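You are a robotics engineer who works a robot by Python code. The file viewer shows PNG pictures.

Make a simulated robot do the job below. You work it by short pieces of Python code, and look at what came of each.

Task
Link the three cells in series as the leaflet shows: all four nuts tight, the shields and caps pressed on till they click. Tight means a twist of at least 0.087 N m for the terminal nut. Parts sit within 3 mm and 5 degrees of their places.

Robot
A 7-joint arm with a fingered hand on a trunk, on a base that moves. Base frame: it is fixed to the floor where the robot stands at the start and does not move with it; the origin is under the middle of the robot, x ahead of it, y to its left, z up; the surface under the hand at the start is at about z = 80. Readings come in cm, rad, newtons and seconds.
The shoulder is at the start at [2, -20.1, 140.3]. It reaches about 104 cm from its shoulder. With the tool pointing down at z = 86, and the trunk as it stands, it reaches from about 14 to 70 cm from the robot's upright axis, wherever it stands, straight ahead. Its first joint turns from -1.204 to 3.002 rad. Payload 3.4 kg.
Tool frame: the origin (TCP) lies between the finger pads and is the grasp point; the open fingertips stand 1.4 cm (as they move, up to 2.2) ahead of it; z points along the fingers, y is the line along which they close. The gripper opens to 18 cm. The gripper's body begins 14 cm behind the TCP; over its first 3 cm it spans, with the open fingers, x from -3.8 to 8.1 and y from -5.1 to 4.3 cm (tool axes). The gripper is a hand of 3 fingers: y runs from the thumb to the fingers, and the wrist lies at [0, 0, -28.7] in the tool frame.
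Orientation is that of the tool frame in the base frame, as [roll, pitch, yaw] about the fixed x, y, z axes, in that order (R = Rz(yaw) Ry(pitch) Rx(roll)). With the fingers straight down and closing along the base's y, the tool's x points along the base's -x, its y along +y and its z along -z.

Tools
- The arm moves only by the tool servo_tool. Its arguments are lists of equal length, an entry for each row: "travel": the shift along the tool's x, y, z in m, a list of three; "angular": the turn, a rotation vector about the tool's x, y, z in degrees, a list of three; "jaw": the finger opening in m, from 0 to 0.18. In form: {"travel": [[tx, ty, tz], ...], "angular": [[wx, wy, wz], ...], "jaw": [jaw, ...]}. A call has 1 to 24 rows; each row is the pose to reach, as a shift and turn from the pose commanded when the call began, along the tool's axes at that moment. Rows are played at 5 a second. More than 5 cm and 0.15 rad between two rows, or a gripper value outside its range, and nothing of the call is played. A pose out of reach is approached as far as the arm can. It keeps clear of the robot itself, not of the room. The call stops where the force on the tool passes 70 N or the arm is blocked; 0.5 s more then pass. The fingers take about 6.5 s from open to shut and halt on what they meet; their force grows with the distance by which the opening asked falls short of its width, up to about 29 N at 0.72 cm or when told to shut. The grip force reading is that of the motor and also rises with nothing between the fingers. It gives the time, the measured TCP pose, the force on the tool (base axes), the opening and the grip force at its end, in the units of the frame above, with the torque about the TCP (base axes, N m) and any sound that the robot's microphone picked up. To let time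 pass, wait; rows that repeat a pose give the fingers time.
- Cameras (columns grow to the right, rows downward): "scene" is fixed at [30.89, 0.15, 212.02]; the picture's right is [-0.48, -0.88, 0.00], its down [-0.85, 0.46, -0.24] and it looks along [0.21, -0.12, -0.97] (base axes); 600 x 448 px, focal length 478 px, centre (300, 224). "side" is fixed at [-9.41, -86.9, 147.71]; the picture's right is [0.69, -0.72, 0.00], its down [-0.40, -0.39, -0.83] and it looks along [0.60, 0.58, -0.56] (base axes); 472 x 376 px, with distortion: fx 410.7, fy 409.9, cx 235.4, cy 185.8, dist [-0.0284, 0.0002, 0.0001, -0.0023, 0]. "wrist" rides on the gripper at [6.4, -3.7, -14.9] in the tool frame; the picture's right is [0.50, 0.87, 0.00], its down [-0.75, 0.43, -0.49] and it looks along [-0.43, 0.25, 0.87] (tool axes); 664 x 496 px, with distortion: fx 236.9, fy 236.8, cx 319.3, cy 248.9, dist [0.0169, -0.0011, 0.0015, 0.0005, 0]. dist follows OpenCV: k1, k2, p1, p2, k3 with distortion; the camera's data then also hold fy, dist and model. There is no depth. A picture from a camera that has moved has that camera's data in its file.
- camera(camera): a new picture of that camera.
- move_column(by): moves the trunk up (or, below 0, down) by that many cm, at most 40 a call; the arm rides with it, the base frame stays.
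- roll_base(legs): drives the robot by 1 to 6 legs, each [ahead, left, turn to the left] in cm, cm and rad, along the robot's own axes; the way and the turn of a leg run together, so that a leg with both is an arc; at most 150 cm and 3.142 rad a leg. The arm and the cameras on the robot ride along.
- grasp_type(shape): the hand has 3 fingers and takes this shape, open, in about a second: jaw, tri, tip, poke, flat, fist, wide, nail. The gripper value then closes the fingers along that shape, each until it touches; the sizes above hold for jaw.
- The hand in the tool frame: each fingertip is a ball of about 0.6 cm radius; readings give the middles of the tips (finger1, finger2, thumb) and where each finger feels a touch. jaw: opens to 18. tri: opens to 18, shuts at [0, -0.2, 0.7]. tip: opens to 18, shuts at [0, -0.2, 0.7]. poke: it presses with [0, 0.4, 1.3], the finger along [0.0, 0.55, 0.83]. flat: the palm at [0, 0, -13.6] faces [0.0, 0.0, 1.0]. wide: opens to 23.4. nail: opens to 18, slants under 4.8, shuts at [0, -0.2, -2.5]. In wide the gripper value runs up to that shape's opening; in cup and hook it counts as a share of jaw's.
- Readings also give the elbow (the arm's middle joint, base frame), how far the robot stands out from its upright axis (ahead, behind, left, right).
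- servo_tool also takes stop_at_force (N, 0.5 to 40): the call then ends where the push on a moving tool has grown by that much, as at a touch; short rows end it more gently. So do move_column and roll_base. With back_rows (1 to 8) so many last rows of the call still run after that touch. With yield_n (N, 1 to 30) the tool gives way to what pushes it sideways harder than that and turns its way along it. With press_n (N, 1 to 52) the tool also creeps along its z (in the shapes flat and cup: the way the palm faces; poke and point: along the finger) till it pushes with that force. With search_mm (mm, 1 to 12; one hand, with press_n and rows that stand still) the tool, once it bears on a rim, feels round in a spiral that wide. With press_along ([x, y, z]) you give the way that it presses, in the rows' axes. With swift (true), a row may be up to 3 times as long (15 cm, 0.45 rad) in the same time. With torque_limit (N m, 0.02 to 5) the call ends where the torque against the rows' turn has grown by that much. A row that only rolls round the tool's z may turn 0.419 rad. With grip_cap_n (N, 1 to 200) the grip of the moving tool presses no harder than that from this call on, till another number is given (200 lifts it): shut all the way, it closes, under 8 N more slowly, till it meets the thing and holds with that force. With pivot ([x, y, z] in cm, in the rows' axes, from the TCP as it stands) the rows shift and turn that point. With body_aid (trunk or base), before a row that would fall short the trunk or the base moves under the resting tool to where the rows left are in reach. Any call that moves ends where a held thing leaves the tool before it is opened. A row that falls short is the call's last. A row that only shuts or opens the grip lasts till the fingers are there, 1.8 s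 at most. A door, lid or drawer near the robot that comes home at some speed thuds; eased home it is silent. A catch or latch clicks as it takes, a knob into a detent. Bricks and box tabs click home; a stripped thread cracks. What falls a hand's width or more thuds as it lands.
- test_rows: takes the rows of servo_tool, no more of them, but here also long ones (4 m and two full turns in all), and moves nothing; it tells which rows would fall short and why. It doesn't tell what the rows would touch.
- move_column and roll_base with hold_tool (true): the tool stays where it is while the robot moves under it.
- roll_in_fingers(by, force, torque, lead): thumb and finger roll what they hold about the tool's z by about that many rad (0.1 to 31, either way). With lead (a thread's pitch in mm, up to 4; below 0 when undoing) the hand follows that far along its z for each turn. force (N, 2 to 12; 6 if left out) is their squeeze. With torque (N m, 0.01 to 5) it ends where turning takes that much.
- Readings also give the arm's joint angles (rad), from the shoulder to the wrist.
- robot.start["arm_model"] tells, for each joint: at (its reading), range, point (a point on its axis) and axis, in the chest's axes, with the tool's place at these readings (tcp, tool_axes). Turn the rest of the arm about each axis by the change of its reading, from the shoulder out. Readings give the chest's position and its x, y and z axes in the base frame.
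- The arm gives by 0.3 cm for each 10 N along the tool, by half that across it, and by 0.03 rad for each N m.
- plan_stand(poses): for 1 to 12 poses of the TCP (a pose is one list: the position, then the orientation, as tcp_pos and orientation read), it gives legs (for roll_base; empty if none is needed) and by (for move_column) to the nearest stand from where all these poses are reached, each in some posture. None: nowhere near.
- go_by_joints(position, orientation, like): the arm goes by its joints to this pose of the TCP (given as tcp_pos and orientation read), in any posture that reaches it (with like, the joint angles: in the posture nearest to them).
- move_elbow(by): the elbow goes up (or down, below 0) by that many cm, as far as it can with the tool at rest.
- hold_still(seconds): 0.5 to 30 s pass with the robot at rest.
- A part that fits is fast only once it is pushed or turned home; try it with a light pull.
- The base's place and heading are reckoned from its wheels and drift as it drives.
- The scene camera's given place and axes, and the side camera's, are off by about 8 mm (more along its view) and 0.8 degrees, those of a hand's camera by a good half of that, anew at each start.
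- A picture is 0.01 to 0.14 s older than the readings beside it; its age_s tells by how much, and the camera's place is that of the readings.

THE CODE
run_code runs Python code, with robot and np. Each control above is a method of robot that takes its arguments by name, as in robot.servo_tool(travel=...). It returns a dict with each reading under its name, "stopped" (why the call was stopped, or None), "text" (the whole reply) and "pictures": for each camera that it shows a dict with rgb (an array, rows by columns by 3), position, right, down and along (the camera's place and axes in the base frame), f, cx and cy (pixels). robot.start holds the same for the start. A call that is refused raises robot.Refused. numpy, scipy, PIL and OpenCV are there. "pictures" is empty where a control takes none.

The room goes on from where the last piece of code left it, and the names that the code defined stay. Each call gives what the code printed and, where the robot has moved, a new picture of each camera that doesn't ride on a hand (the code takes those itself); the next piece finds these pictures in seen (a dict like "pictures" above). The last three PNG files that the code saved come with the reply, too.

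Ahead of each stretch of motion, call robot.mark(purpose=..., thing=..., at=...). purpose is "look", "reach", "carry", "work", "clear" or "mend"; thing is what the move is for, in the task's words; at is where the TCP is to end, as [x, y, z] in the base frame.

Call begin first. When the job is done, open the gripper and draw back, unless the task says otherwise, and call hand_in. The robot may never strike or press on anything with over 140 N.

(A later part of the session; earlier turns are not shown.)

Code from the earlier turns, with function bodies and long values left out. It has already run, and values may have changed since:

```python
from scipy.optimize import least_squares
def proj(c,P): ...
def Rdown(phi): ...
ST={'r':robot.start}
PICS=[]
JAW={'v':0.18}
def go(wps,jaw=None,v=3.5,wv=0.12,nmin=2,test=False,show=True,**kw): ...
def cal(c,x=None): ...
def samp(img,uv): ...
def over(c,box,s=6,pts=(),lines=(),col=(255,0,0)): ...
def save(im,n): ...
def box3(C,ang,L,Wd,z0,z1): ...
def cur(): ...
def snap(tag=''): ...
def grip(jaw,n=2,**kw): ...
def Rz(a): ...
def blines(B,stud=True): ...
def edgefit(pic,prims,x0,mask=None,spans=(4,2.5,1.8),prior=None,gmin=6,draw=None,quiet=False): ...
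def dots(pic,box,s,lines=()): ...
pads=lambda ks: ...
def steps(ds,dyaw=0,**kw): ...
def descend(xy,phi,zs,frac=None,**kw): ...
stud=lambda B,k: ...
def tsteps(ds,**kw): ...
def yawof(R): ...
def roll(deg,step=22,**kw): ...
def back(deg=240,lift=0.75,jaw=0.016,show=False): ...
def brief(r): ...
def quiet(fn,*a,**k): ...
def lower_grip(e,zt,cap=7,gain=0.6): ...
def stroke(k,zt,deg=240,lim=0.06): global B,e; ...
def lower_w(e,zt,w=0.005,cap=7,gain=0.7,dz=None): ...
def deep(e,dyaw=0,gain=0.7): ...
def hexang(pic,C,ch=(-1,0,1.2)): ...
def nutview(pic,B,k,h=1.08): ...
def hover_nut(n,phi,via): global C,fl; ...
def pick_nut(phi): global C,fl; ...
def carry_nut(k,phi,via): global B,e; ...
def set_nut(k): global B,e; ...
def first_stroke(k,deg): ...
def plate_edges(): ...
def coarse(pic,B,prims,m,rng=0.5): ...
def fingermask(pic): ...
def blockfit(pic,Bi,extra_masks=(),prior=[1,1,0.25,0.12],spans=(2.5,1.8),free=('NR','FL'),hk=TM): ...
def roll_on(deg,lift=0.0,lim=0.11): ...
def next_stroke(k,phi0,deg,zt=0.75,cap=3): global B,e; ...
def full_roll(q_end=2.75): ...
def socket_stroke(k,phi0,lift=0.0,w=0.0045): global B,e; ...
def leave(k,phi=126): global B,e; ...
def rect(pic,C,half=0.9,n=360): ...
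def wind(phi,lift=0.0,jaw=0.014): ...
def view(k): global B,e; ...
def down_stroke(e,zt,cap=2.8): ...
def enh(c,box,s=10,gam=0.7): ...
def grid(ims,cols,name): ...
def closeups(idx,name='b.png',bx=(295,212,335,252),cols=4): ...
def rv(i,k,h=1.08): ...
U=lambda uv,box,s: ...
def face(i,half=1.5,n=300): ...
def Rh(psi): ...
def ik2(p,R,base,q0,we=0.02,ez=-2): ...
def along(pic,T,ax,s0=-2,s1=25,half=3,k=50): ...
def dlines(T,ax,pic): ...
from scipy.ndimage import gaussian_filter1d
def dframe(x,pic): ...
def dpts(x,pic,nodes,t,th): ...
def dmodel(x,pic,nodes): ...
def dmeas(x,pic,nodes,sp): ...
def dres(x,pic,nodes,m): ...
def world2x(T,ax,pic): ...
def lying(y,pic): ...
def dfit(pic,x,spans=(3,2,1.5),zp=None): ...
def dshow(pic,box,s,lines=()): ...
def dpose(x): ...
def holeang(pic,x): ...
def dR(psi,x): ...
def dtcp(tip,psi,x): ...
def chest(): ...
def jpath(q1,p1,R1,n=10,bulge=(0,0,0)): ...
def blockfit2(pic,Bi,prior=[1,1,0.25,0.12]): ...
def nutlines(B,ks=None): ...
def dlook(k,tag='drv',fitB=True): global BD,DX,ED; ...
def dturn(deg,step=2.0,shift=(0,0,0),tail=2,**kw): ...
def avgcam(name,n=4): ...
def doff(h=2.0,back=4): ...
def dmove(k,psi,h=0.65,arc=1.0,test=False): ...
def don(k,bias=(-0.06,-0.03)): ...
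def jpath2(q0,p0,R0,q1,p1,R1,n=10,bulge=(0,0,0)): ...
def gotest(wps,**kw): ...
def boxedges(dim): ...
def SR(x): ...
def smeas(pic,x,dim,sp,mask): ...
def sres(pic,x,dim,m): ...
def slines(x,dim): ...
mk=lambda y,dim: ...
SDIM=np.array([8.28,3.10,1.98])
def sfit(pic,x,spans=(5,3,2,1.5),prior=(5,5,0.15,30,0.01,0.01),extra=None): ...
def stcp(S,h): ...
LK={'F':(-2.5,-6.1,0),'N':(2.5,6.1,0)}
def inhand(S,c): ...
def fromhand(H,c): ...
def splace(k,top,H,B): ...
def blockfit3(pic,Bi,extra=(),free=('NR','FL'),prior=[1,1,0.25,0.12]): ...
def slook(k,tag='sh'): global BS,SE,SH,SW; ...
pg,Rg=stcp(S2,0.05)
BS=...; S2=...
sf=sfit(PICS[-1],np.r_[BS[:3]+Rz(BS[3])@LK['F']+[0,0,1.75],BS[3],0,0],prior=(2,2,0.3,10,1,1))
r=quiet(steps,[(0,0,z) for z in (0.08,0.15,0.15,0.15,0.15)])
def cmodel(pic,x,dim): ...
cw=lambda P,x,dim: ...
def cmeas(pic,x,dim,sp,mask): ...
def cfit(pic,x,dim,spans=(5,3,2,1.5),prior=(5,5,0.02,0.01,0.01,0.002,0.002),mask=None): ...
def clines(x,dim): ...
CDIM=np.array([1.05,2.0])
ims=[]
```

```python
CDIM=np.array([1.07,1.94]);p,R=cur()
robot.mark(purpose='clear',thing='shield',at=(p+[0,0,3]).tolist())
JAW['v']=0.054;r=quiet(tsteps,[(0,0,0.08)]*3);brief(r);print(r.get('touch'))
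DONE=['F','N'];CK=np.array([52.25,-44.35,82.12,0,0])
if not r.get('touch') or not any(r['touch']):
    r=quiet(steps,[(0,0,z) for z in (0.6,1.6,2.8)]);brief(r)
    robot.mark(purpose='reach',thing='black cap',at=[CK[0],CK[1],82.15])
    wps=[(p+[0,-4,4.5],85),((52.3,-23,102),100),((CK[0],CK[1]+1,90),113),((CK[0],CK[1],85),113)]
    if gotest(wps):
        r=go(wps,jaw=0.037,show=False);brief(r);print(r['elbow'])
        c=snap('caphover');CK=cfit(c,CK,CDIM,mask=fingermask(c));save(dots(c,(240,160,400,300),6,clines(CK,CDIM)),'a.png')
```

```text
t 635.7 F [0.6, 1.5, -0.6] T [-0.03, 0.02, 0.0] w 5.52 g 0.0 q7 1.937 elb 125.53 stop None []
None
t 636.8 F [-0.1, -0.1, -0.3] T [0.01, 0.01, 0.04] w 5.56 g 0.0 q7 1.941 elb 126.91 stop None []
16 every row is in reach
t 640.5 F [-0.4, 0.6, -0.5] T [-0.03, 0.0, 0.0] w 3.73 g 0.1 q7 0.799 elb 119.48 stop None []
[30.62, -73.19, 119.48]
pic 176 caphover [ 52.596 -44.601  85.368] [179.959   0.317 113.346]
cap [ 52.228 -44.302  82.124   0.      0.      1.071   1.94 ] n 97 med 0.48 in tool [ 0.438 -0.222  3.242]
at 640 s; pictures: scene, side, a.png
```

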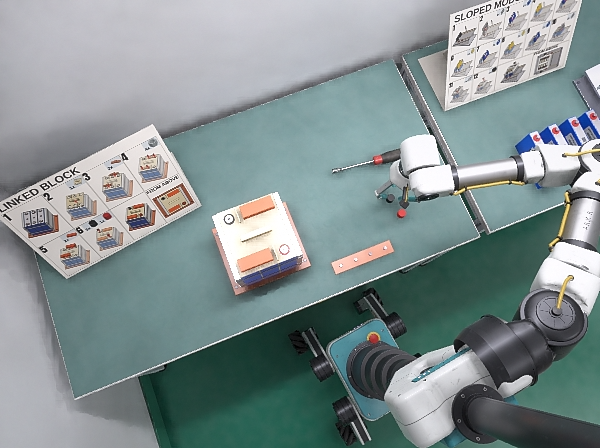

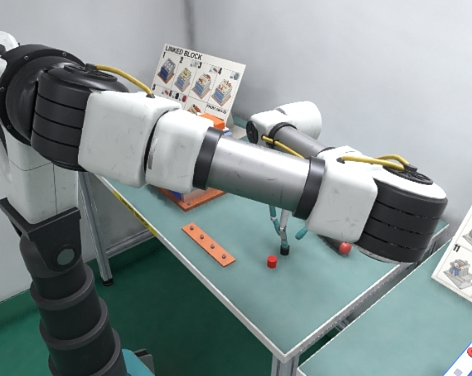

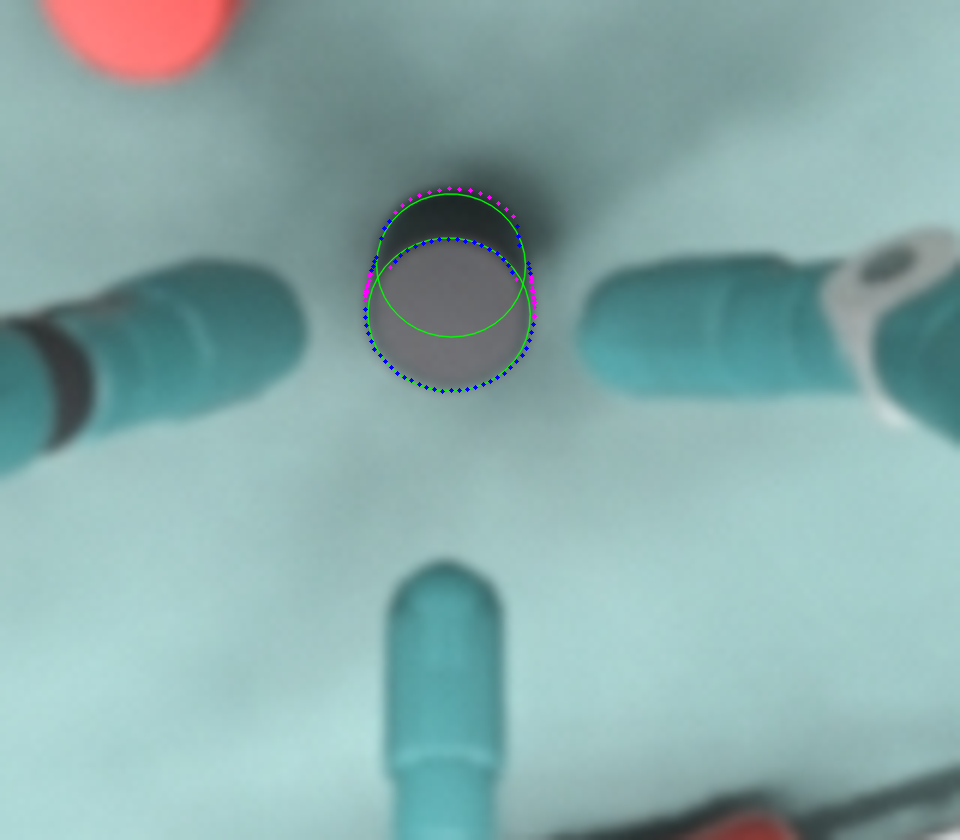

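```python
CDIM=np.array([1.09,1.98])
r=quiet(descend,CK[:2],113,[84.9,84.2,83.4,82.7,82.3,82.15],stop_at_force=5);brief(r)
c0=snap('capdown');CK=cfit(c0,CK,CDIM,mask=None)
d=c0['R'].T@(CK[:3]-c0['p'])
if not r['stopped'] and np.hypot(*d[:2])<0.35:
    r=quiet(grip,0.0,3,grip_cap_n=9);brief(r);print(r['fingertips'],r.get('touch'))
c=snap('capgrip');CK=cfit(c,CK,CDIM,mask=None)
grid([over(c0,(275,190,355,280),8),dots(c,(275,190,355,280),8,clines(CK,CDIM))],2,'a.png')
```

```text
t 642.5 F [0.5, 0.4, -0.4] T [0.0, 0.01, -0.01] w 3.73 g 0.0 q7 0.813 elb 118.2 stop None []
pic 177 capdown [ 52.112 -44.034  82.016] [179.985   0.13  112.722]
cap [ 52.216 -44.062  82.127   0.      0.      1.09    1.98 ] n 95 med 0.5 in tool [-0.067  0.085 -0.111]
t 644.2 F [0.2, 0.2, -0.2] T [-0.02, 0.01, 0.0] w 1.72 g 6.1 q7 0.813 elb 118.2 stop None []
[[1.29, 0.81, 0.76], [-1.44, 0.82, 0.67], [0.01, -1.26, 0.79]] [[1.02, 0.6, 0.57], [-1.12, 0.68, 0.54], [0.02, -0.74, 0.56]]
pic 178 capgrip [ 52.12  -44.037  82.026] [179.988   0.135 112.706]
cap [ 52.476 -44.086  82.127   0.      0.001   1.09    1.98 ] n 76 med 0.38 in tool [-0.183  0.309 -0.101]
at 644 s; pictures: scene, side, a.png
```

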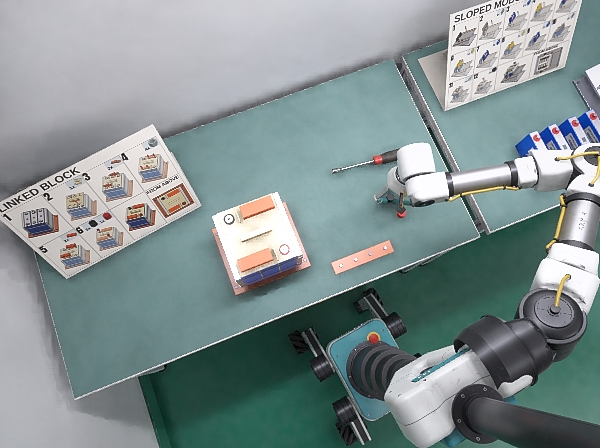

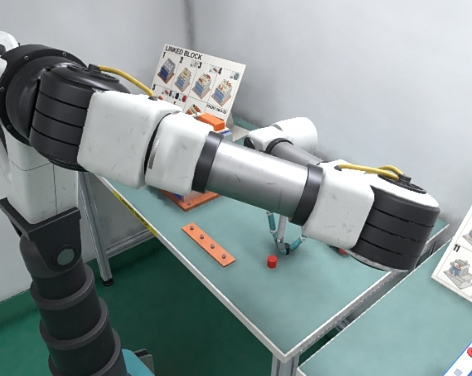

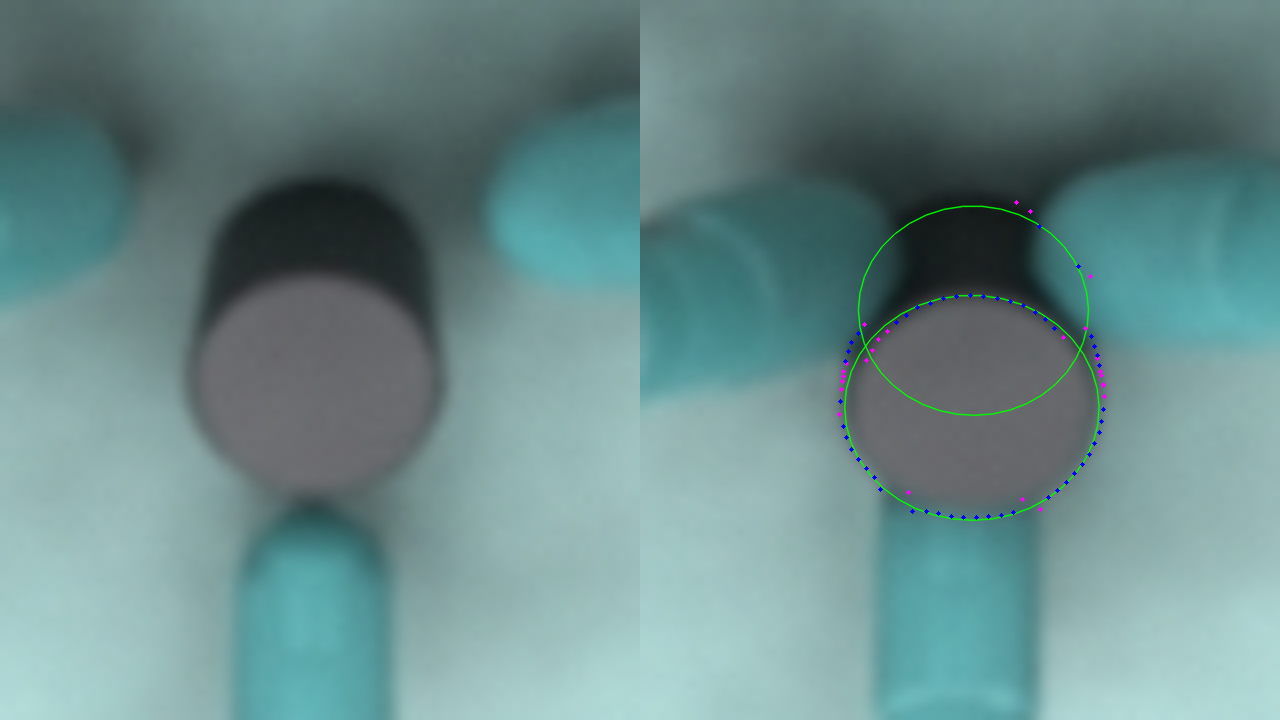

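```python
def clook(k,tag='cap'):
    global BS,CH,CE
    c=snap(tag);x=cfit(c,np.r_[c['p']+c['R']@CH,0,0],CDIM,(3,2,1.5));CH=c['R'].T@(x[:3]-c['p'])
    BS=blockfit3(c,np.r_[BS[:2],98.68,83.35],[box3(x[:3],0,2.2,2.2,x[2]-2.05,x[2]+0.05)]+[box3(stud(BS,j),0,2.3,2.3,BS[2],BS[2]+2.2) for j in CAPPED])
    CE=stud(BS,k)+[0,0,2.0]-x[:3];print('seat - cap',CE)
    grid([dots(c,(90,60,540,480),2,blines(BS)+clines(x,CDIM)),over(c,(280,170,355,275),8,(),blines(BS)+clines(x,CDIM),(0,255,0))],2,'a.png');return c
def ccarry(k,phi,via):
    global CH
    c=PICS[-1];CH=c['R'].T@(CK[:3]-c['p']);R1=Rdown(phi);p1=stud(BS,k)+[0,0,2.0]-R1@CH;p,R=cur()
    robot.mark(purpose='carry',thing=CNAME,at=p1.tolist())
    wps=[(p+[0,0,3.5],R)]+via+[(p1+[-0.3,-3,4.2],R1),(p1+[0,0,2.2],R1)]
    if gotest(wps):
        r=go(wps,v=3.4,show=False);brief(r);print(r['fingertips'],r.get('touch'));clook(k)
CAPPED=[];CNAME='black cap';BS=np.array([57.15,-4.55,98.68,83.35])
ccarry('FL',113,[((57,-26,102),113)])
```

```text
18 every row is in reach
t 648.3 F [0.4, 0.1, -0.7] T [-0.03, 0.0, 0.01] w 1.72 g 6.3 q7 1.049 elb 127.06 stop None []
[[1.29, 0.81, 0.76], [-1.44, 0.82, 0.67], [0.01, -1.26, 0.79]] [[0.84, 0.62, 0.57], [-1.11, 0.64, 0.57], [-0.01, -0.77, 0.57]]
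pic 179 cap [ 63.503  -0.414 102.618] [-179.686   -0.197  112.763]
cap [ 63.763  -0.406 102.721   0.      0.      1.09    1.98 ] n 70 med 0.33 in tool [-0.093  0.243 -0.104]
edgefit [57.142 -4.477 98.599 83.339] n 120 med 0.19
seat - cap [ 0.018  0.188 -2.122]
at 648 s; pictures: scene, side, a.png
```

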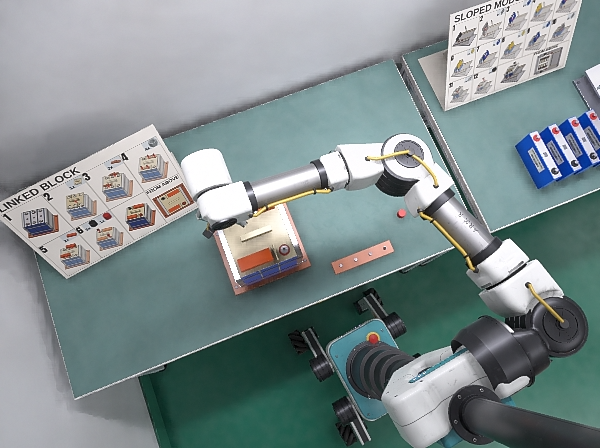

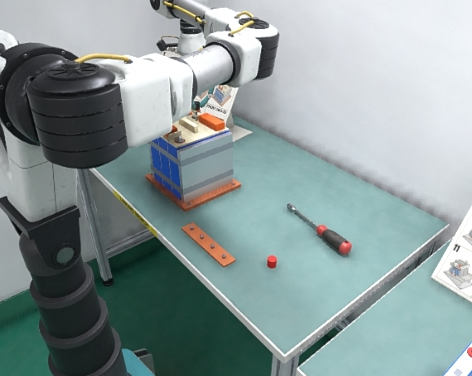

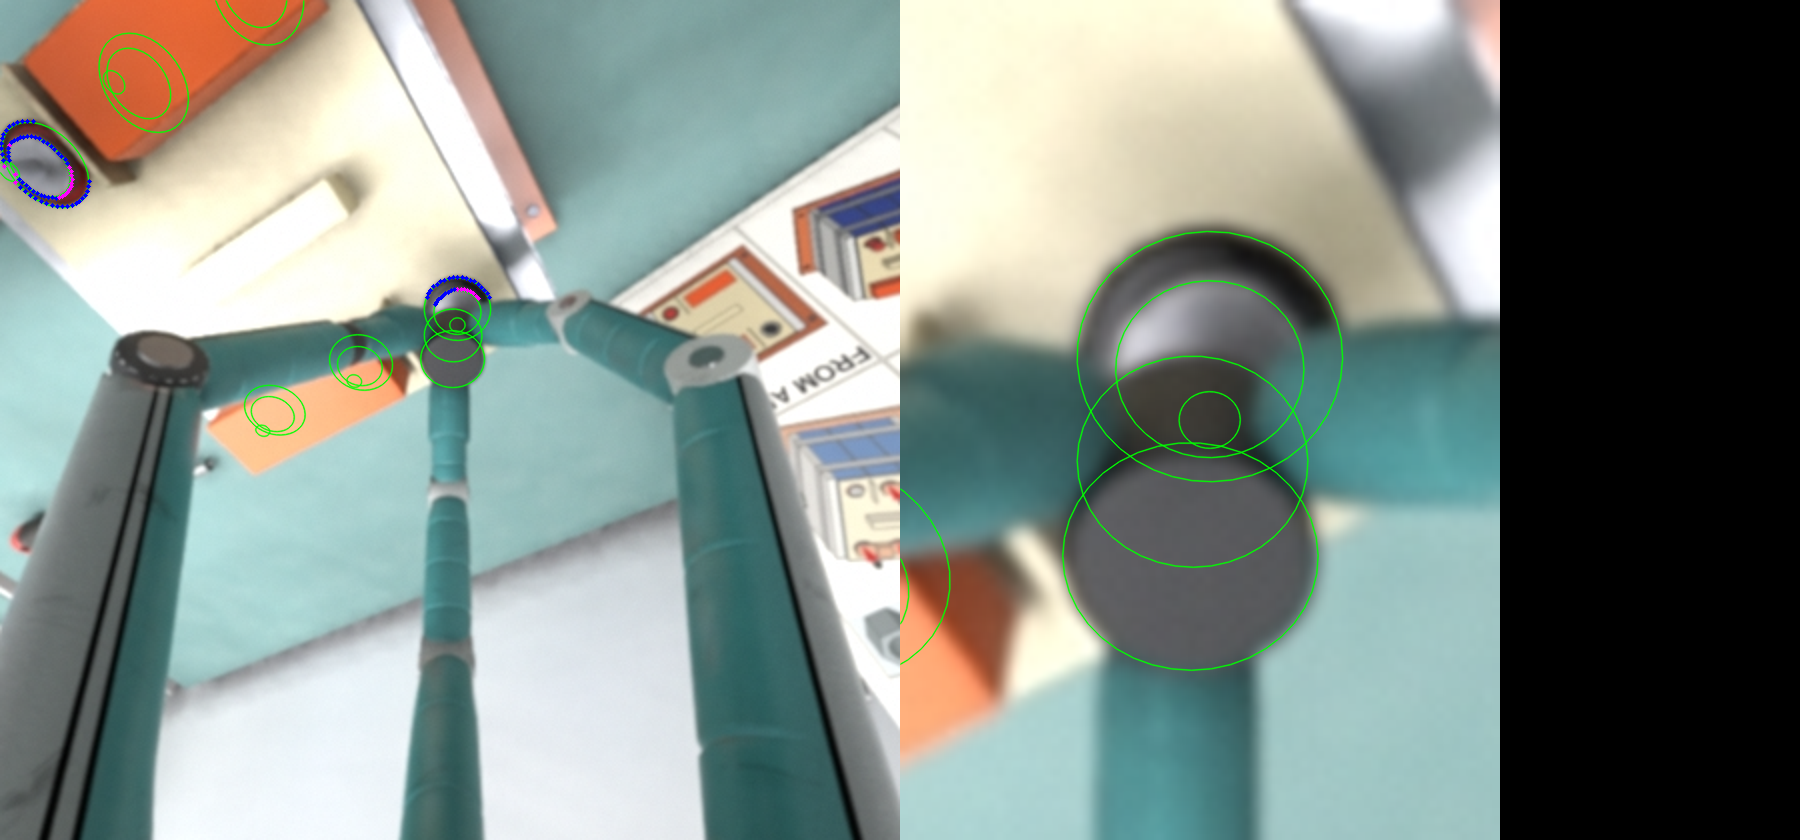

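```python
zs=-CE[2]+np.array([-2.0,-1.7,-1.4,-1.15,-0.9,-0.65,-0.45,-0.28,-0.14,0,0.12,0.24,0.34,0.34])
r=quiet(steps,[(CE[0],CE[1],-z) for z in zs],stop_at_force=4.5);brief(r);print(r['fingertips'],r.get('touch'))
c=clook('FL')
```

```text
t 651.6 F [1.5, -1.0, 1.6] T [-0.02, -0.02, -0.01] w 1.86 g 9.1 q7 1.049 elb 126.2 stop None []
[[1.17, 0.69, 0.55], [-1.3, 0.75, 0.6], [0.01, -1.26, 0.79]] [[0.83, 0.64, 0.53], [-1.07, 0.61, 0.49], [-0.1, -0.81, 0.68]]
pic 180 cap [ 63.472  -0.222 100.435] [-179.909   -0.266  112.796]
cap [ 63.812  -0.306 100.536   0.      0.      1.09    1.98 ] n 84 med 0.34 in tool [-0.209  0.281 -0.103]
edgefit [57.051 -4.534 98.594 83.377] n 89 med 0.19
seat - cap [-0.126  0.035  0.058]
at 652 s; pictures: scene, side, a.png
```

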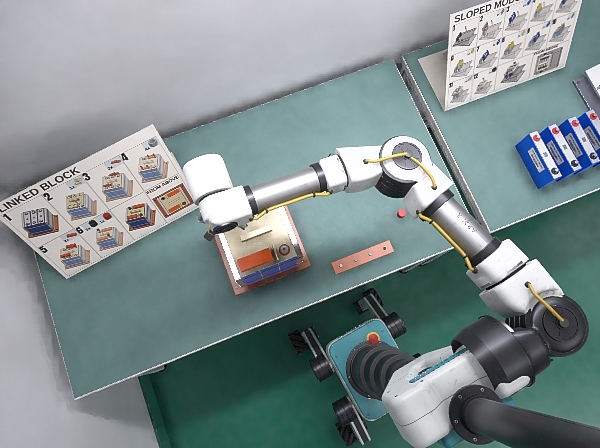

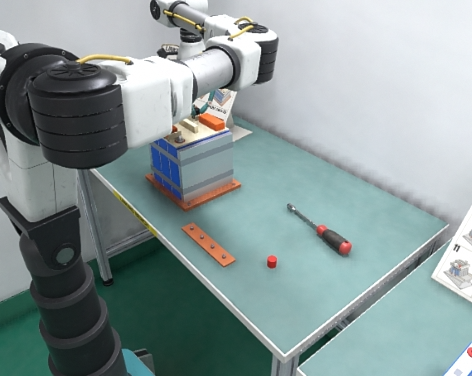

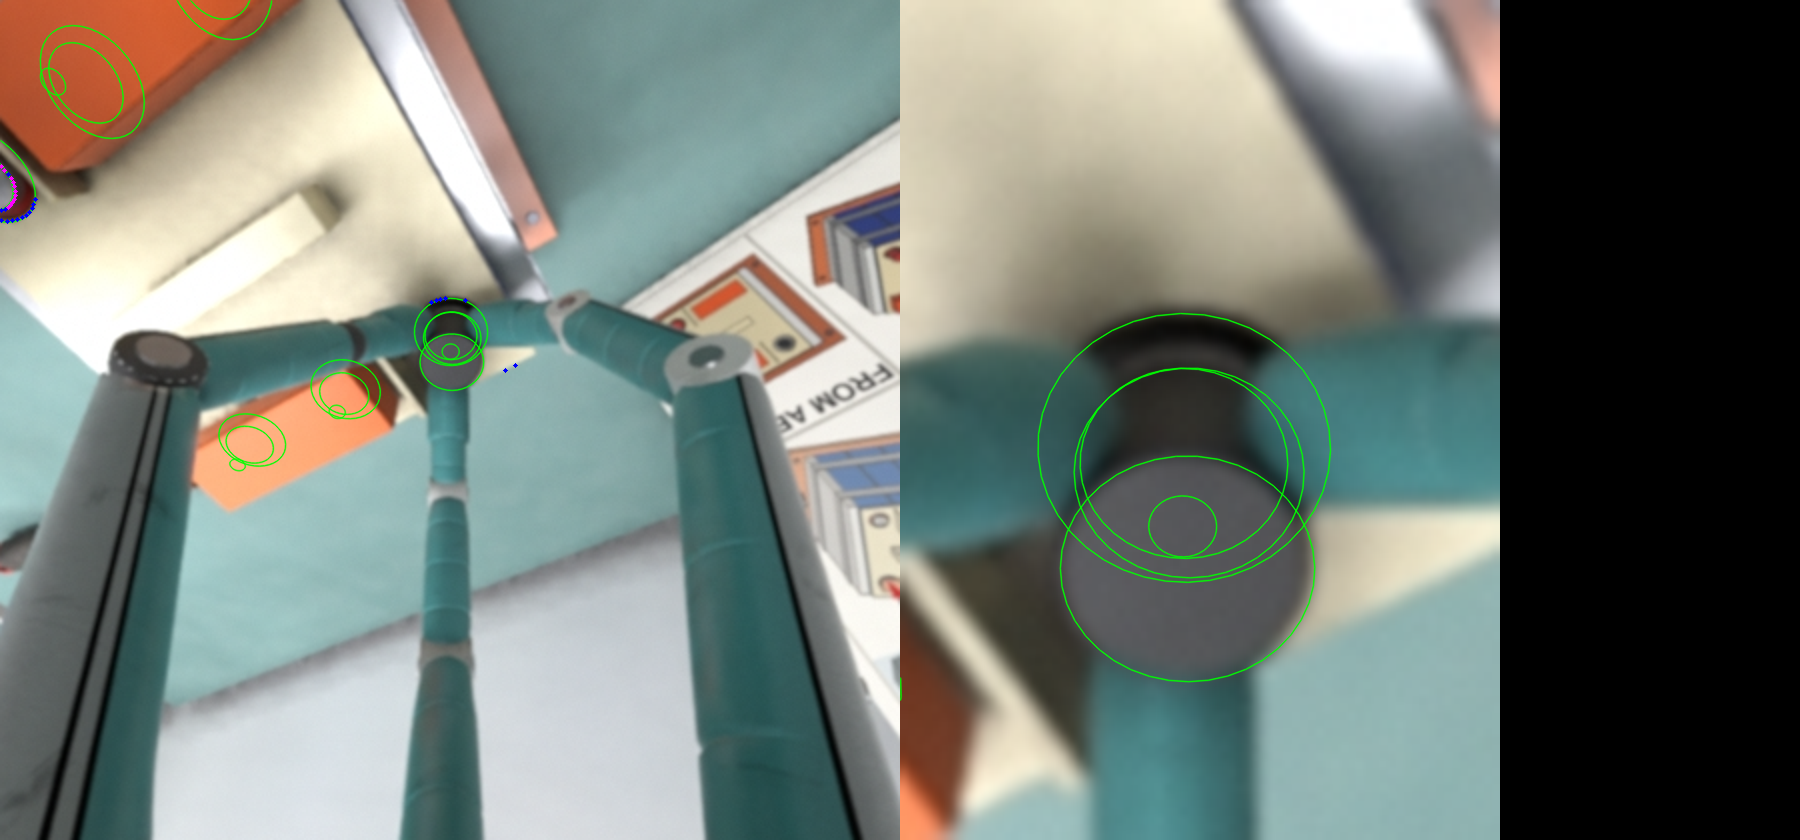

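```python
print(ST['r'].get('mean force'))
robot.mark(purpose='work',thing='black cap',at=cur()[0].tolist())
r=quiet(steps,[(0.02,-0.02,-z) for z in (0.1,0.2,0.28,0.35,0.35,0.35)]);brief(r);print(r['fingertips'],r.get('touch'),r.get('mean force'))
c=clook('FL')
```

```text
None
t 652.9 F [0.3, -2.7, 8.9] T [-0.02, 0.0, 0.0] w 1.83 g 8.9 q7 1.045 elb 126.18 stop None []
[[1.17, 0.69, 0.55], [-1.3, 0.75, 0.6], [0.01, -1.26, 0.79]] [[0.85, 0.55, 0.58], [-1.14, 0.7, 0.61], [-0.03, -0.94, 0.6]] [0.58, -1.9, 8.45]
pic 181 cap [ 63.445  -0.196 100.339] [179.987  -0.289 112.797]
cap [ 63.817  -0.324 100.441   0.      0.      1.09    1.98 ] n 83 med 0.29 in tool [-0.262  0.294 -0.103]
edgefit [57.02  -4.539 98.622 83.394] n 87 med 0.21
seat - cap [-0.162  0.05   0.181]
at 653 s; pictures: scene, side, a.png
```

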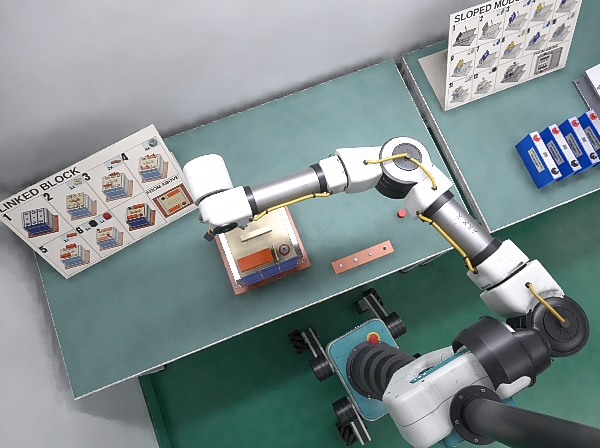

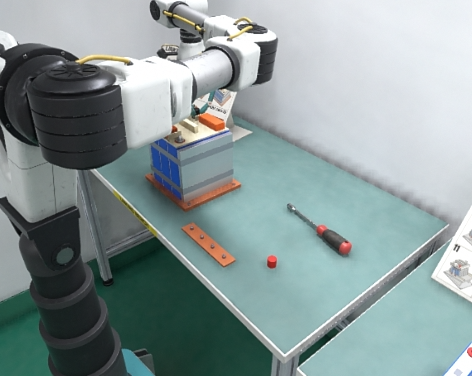

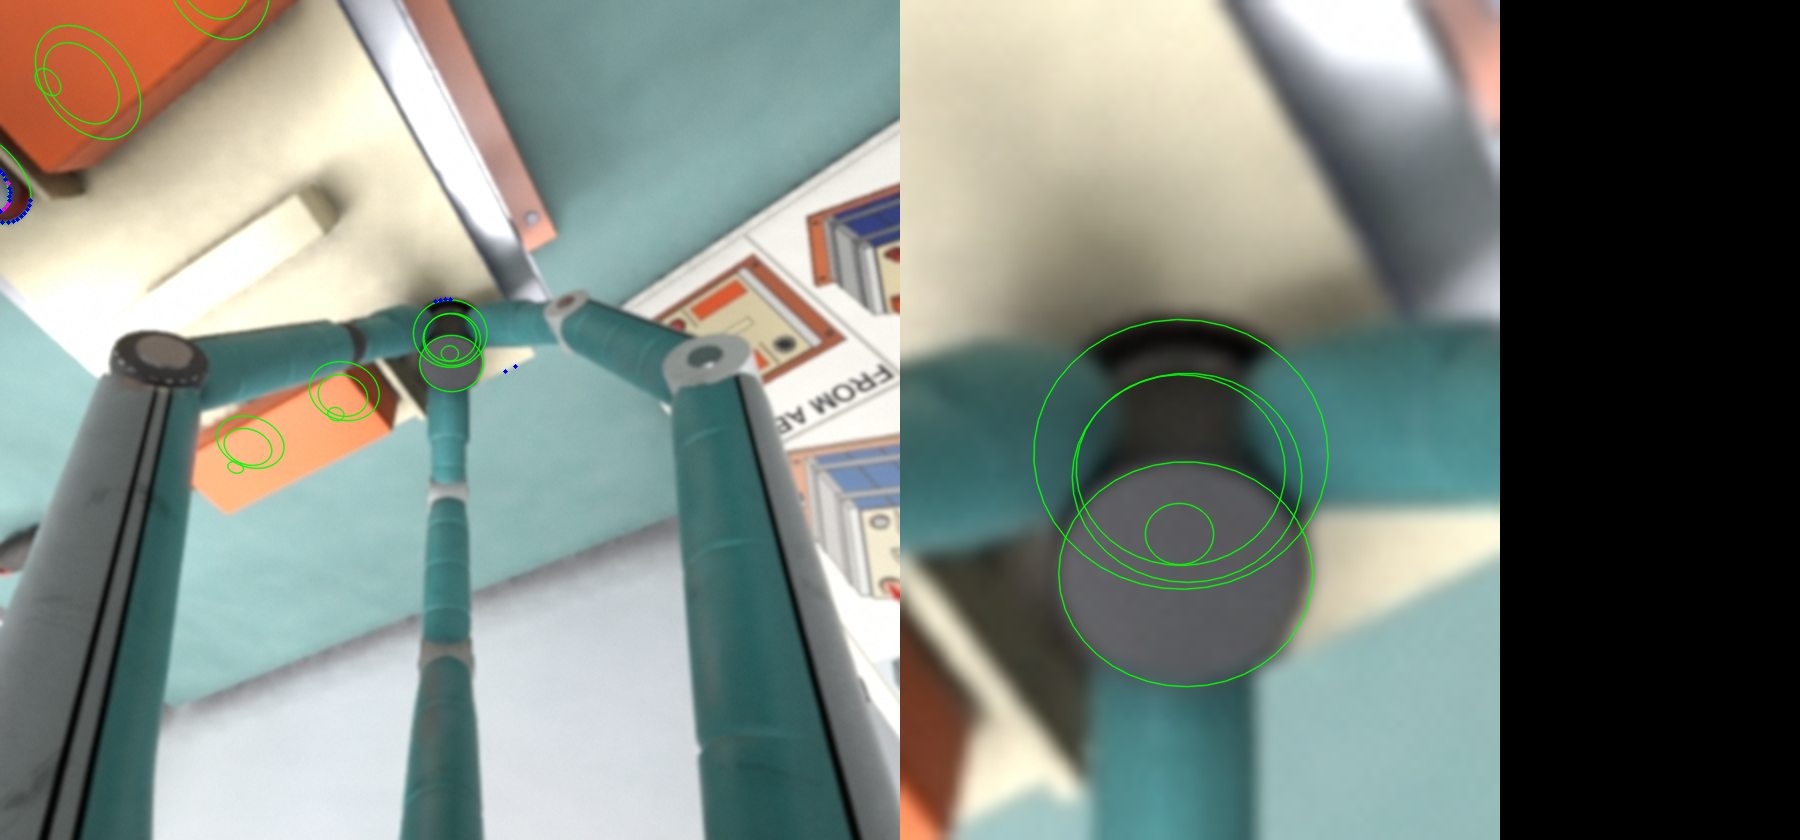

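```python
print(ST['r']['text'])
wa=avgcam('wrist',8);cx_=dict(PICS[-1]);cx_['rgb']=wa['rgb']
bx2=(292,200,340,262)
ims=[enh(PICS[i],bx2,8,0.45) for i in (177,178,179,180)]+[enh(cx_,bx2,8,0.45)]
grid(ims[1:],4,'a.png')
sa=avgcam('side',4);save(enh(sa,(175,88,235,138),16,0.7),'b.png')
for c_ in (PICS[177],PICS[178],PICS[179],PICS[180],cx_): print(c_['rgb'][205:260,314:318].mean((1,2)).round().astype(int).tolist())
```

```text
time: 652.9
tcp_pos: [63.47, -0.05, 100.42]
orientation: [-3.141, -0.004, 1.968]
ft_force: [0.3, -2.7, 8.9]
mean force: [0.58, -1.9, 8.45]
torque: [-0.02, 0.0, 0.0]
gripper_width: 1.83
grasp_force: 8.9
shape: tip
fingertips: [[1.17, 0.69, 0.55], [-1.3, 0.75, 0.6], [0.01, -1.26, 0.79]]
touch: [[0.85, 0.55, 0.58], [-1.14, 0.7, 0.61], [-0.03, -0.94, 0.6]]
joint angles: [1.546, -0.091, -1.47, 1.349, 1.503, -1.662, 1.045]
elbow: [48.78, -33.64, 126.18]
joints allow a turn about the tool's z of: [1.92, -4.014]
trunk travel left (down, up): [-38.2, 16.0]
robot x, y, heading: [8.0, -20.98, 0.007]
stands out: [61.4, 28.0, 26.9, 27.0]
chest position: [9.24, -20.82, 127.64]
chest axes: [[0.9997, 0.0076, -0.0234], [-0.0076, 1.0, 0.0019], [0.0234, -0.0018, 0.9997]]
[97, 93, 88, 81, 76, 70, 62, 45, 30, 27, 29, 31, 32, 34, 34, 34, 36, 37, 45, 66, 89, 100, 102, 101, 102, 103, 102, 104, 104, 104, 105, 105, 107, 107, 107, 108, 109, 109, 109, 109, 108, 109, 109, 108, 108, 104, 93, 82, 73, 71, 76, 87, 97, 108, 121]
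[86, 82, 75, 70, 64, 59, 55, 50, 43, 33, 26, 24, 26, 27, 28, 29, 29, 29, 30, 31, 38, 55, 78, 93, 98, 98, 97, 98, 98, 100, 100, 101, 102, 104, 104, 105, 105, 105, 105, 105, 105, 105, 105, 105, 106, 104, 104, 103, 104, 109, 115, 120, 124, 128, 132]
[125, 150, 159, 157, 154, 152, 151, 145, 128, 96, 69, 61, 60, 60, 59, 58, 58, 58, 58, 57, 54, 60, 75, 85, 88, 88, 88, 90, 91, 91, 92, 91, 92, 92, 92, 92, 92, 91, 91, 92, 92, 92, 90, 91, 92, 91, 91, 91, 89, 89, 92, 96, 99, 102, 106]
[137, 133, 118, 83, 40, 14, 12, 24, 42, 52, 44, 38, 39, 41, 43, 45, 46, 46, 46, 46, 46, 53, 69, 81, 84, 85, 86, 87, 87, 87, 87, 87, 87, 87, 87, 87, 88, 87, 87, 88, 87, 88, 87, 87, 88, 88, 88, 88, 86, 84, 83, 86, 88, 92, 95]
[137, 133, 128, 107, 69, 31, 11, 13, 27, 43, 48, 41, 37, 38, 41, 43, 44, 44, 45, 45, 44, 44, 56, 76, 84, 86, 86, 86, 87, 87, 87, 87, 87, 87, 87, 87, 87, 87, 88, 88, 87, 88, 87, 87, 87, 87, 87, 87, 86, 84, 81, 80, 82, 85, 89]
at 653 s; pictures: a.png, b.png
```

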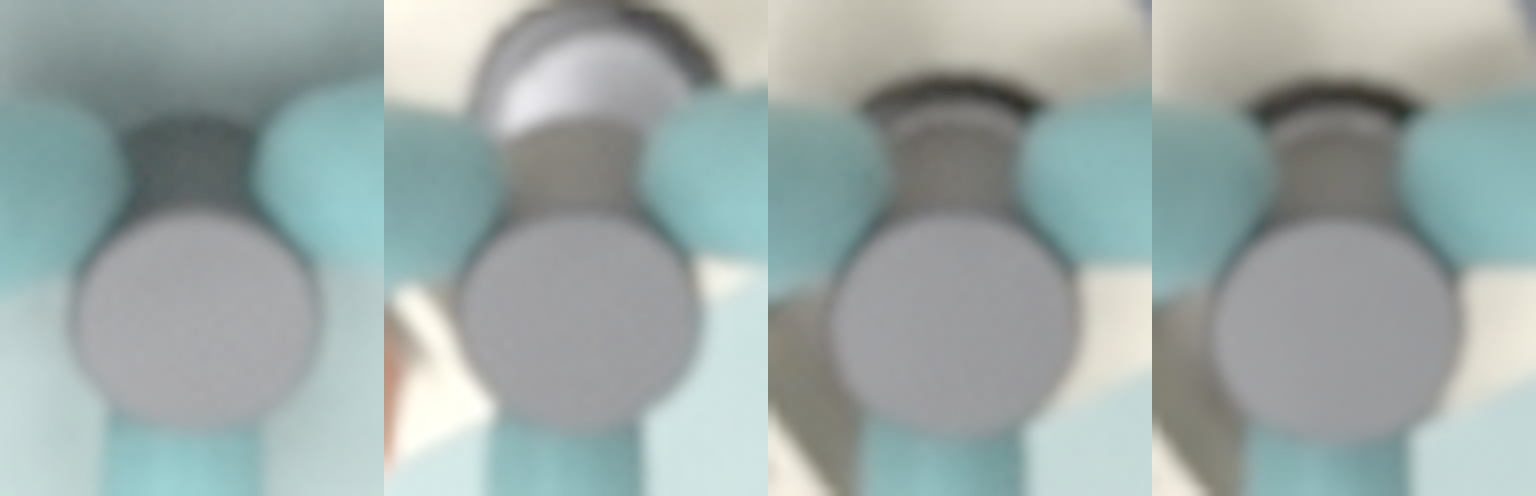

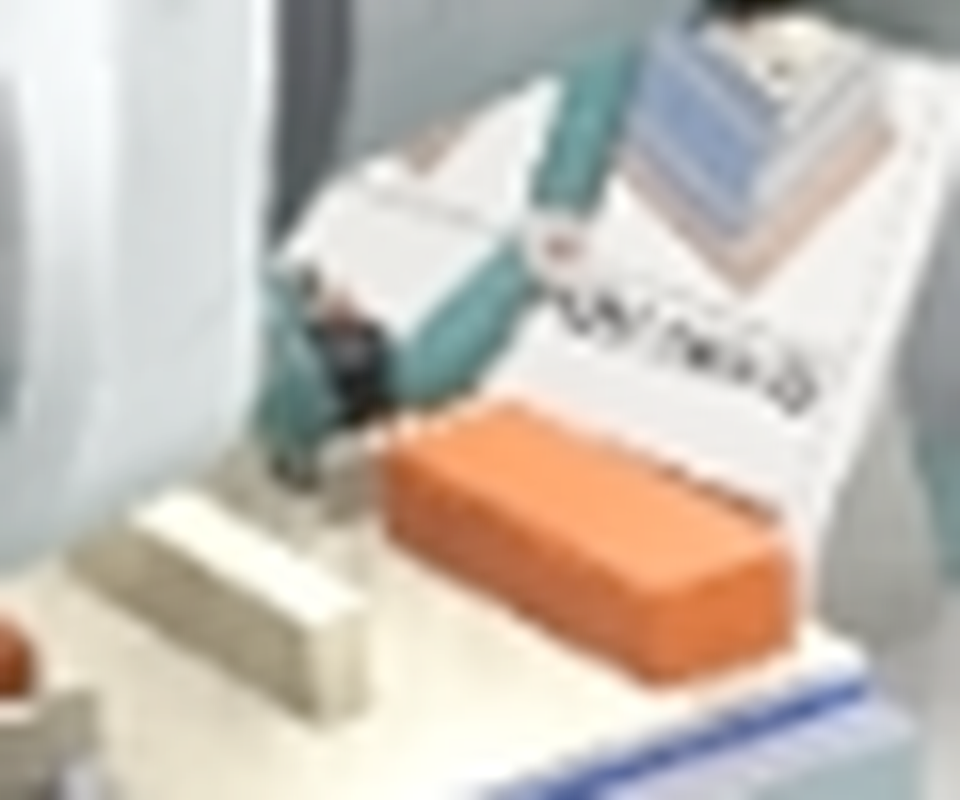

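```python
r=quiet(steps,[(0.0,-0.02,0)]*8,grip_cap_n=20,press_n=16);brief(r);print(r['fingertips'],r.get('touch'),r.get('mean force'))
c=clook('FL');print(c['rgb'][205:260,314:318].mean((1,2)).round().astype(int).tolist())
```

```text
t 654.7 F [-0.6, -1.7, 15.6] T [-0.08, -0.05, -0.02] w 1.93 g 20.2 q7 1.042 elb 126.02 stop None ['heard: snap']
[[1.02, 0.62, 0.52], [-1.3, 0.75, 0.6], [0.04, -1.11, 0.58]] [[0.62, 0.55, 0.5], [-1.25, 0.59, 0.64], [-0.17, -0.86, 0.57]] [-0.32, -1.99, 14.16]
pic 182 cap [ 63.528  -0.193 100.162] [179.769  -0.208 112.707]
cap [ 64.032  -0.436 100.268  -0.      0.      1.09    1.98 ] n 84 med 0.25 in tool [-0.419  0.371 -0.106]
edgefit [57.126 -4.464 98.666 83.28 ] n 88 med 0.29
seat - cap [-0.263  0.225  0.398]
[143, 138, 131, 122, 103, 67, 28, 11, 10, 21, 38, 47, 42, 33, 31, 33, 35, 37, 37, 38, 38, 39, 38, 40, 48, 66, 79, 84, 83, 82, 82, 82, 82, 81, 82, 82, 82, 82, 82, 82, 82, 82, 82, 83, 82, 82, 82, 82, 82, 82, 82, 79, 77, 79, 83]
at 655 s; pictures: scene, side, a.png
```

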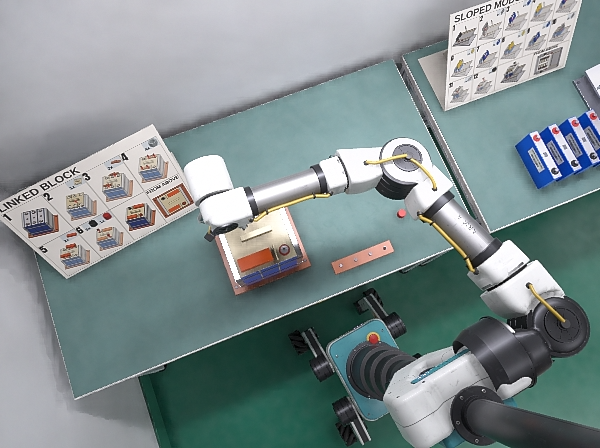

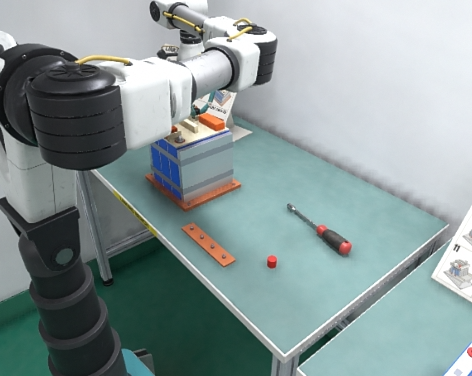

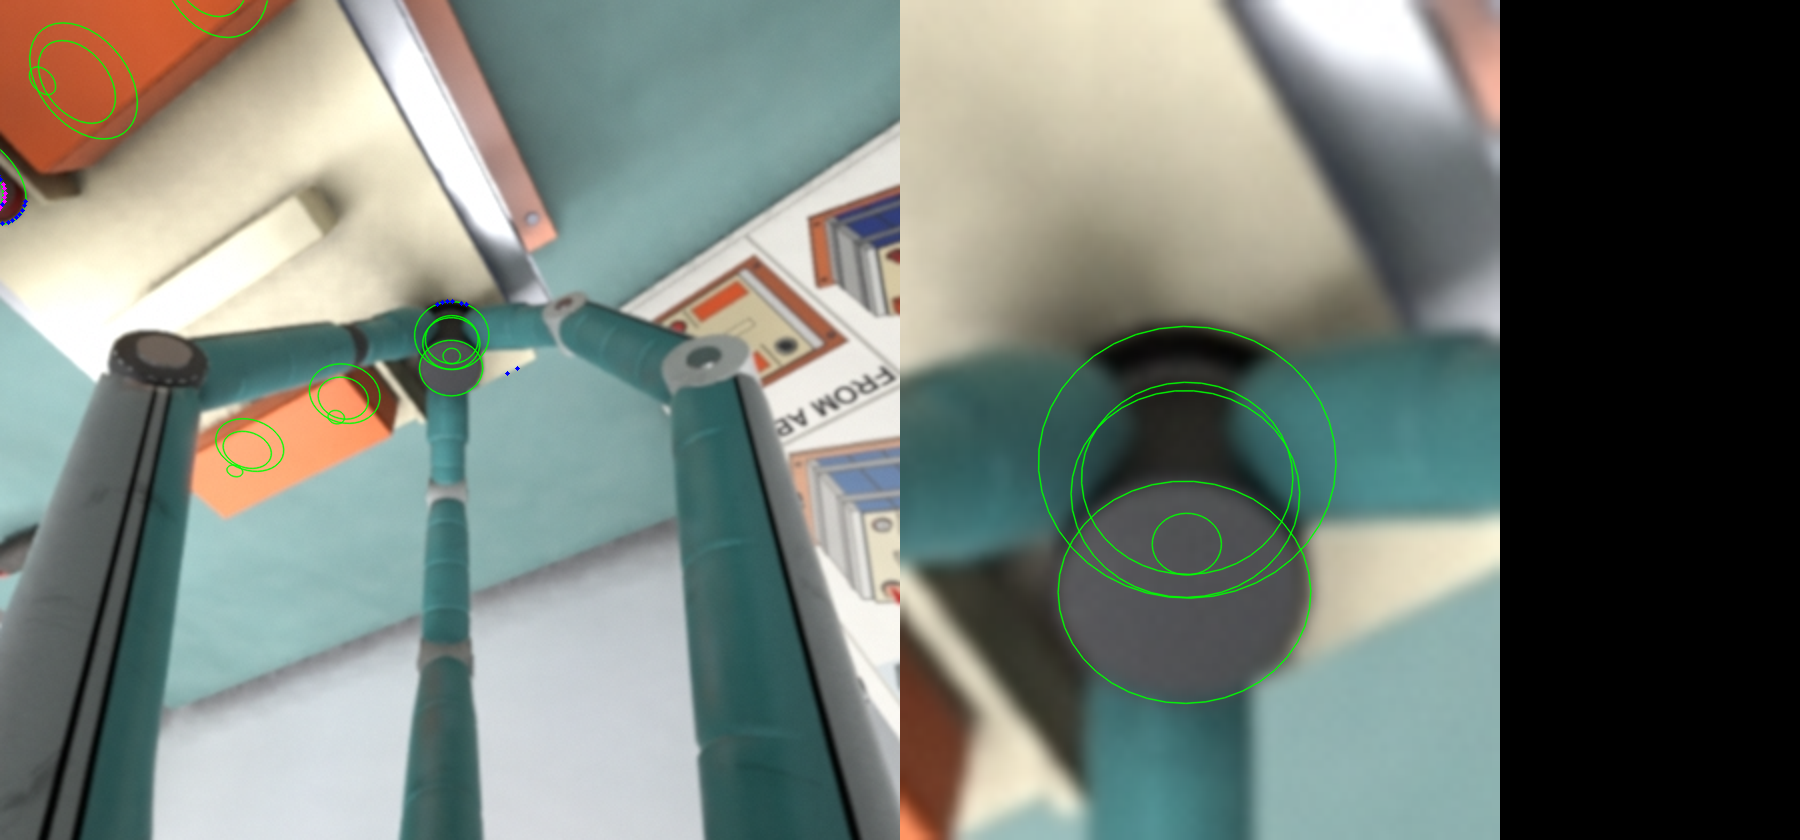

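```python
def pulltest(k0=24.,F=1.8):
    f=ST['r']['ft_force'][2];d=(f+F)/k0
    r=quiet(steps,[(0,0,d*u) for u in (0.4,0.75,1,1,1,1)],grip_cap_n=9);brief(r);print(r['tcp_pos'],r.get('mean force'));return r
r=pulltest(27.)
if r['mean force'][2]>-0.9: r=pulltest(18.)
c=clook('FL');print(c['rgb'][205:260,314:318].mean((1,2)).round().astype(int).tolist())
```

```text
t 656.3 F [1.6, -2.6, 6.8] T [-0.03, 0.02, -0.02] w 1.89 g 9.3 q7 1.045 elb 125.95 stop None []
[63.56, -0.27, 100.35] [0.92, -1.36, 6.95]
t 657.6 F [0.5, -0.5, -2.8] T [0.0, 0.0, 0.0] w 1.89 g 9.1 q7 1.049 elb 126.33 stop None []
[63.42, -0.08, 100.39] [1.18, -0.59, -1.52]
pic 183 cap [ 63.437  -0.261 100.329] [-179.839   -0.28   112.842]
cap [ 63.863  -0.431 100.428   0.      0.      1.089   1.98 ] n 83 med 0.36 in tool [-0.321  0.326 -0.102]
edgefit [57.033 -4.576 98.638 83.363] n 89 med 0.19
seat - cap [-0.193  0.116  0.209]
[136, 133, 128, 110, 73, 34, 13, 11, 24, 44, 54, 46, 34, 34, 36, 38, 39, 40, 40, 40, 40, 40, 40, 52, 69, 80, 83, 82, 81, 82, 81, 81, 81, 81, 81, 81, 82, 81, 81, 81, 82, 82, 81, 81, 82, 81, 80, 80, 80, 78, 77, 78, 80, 83, 85]
at 658 s; pictures: scene, side, a.png
```

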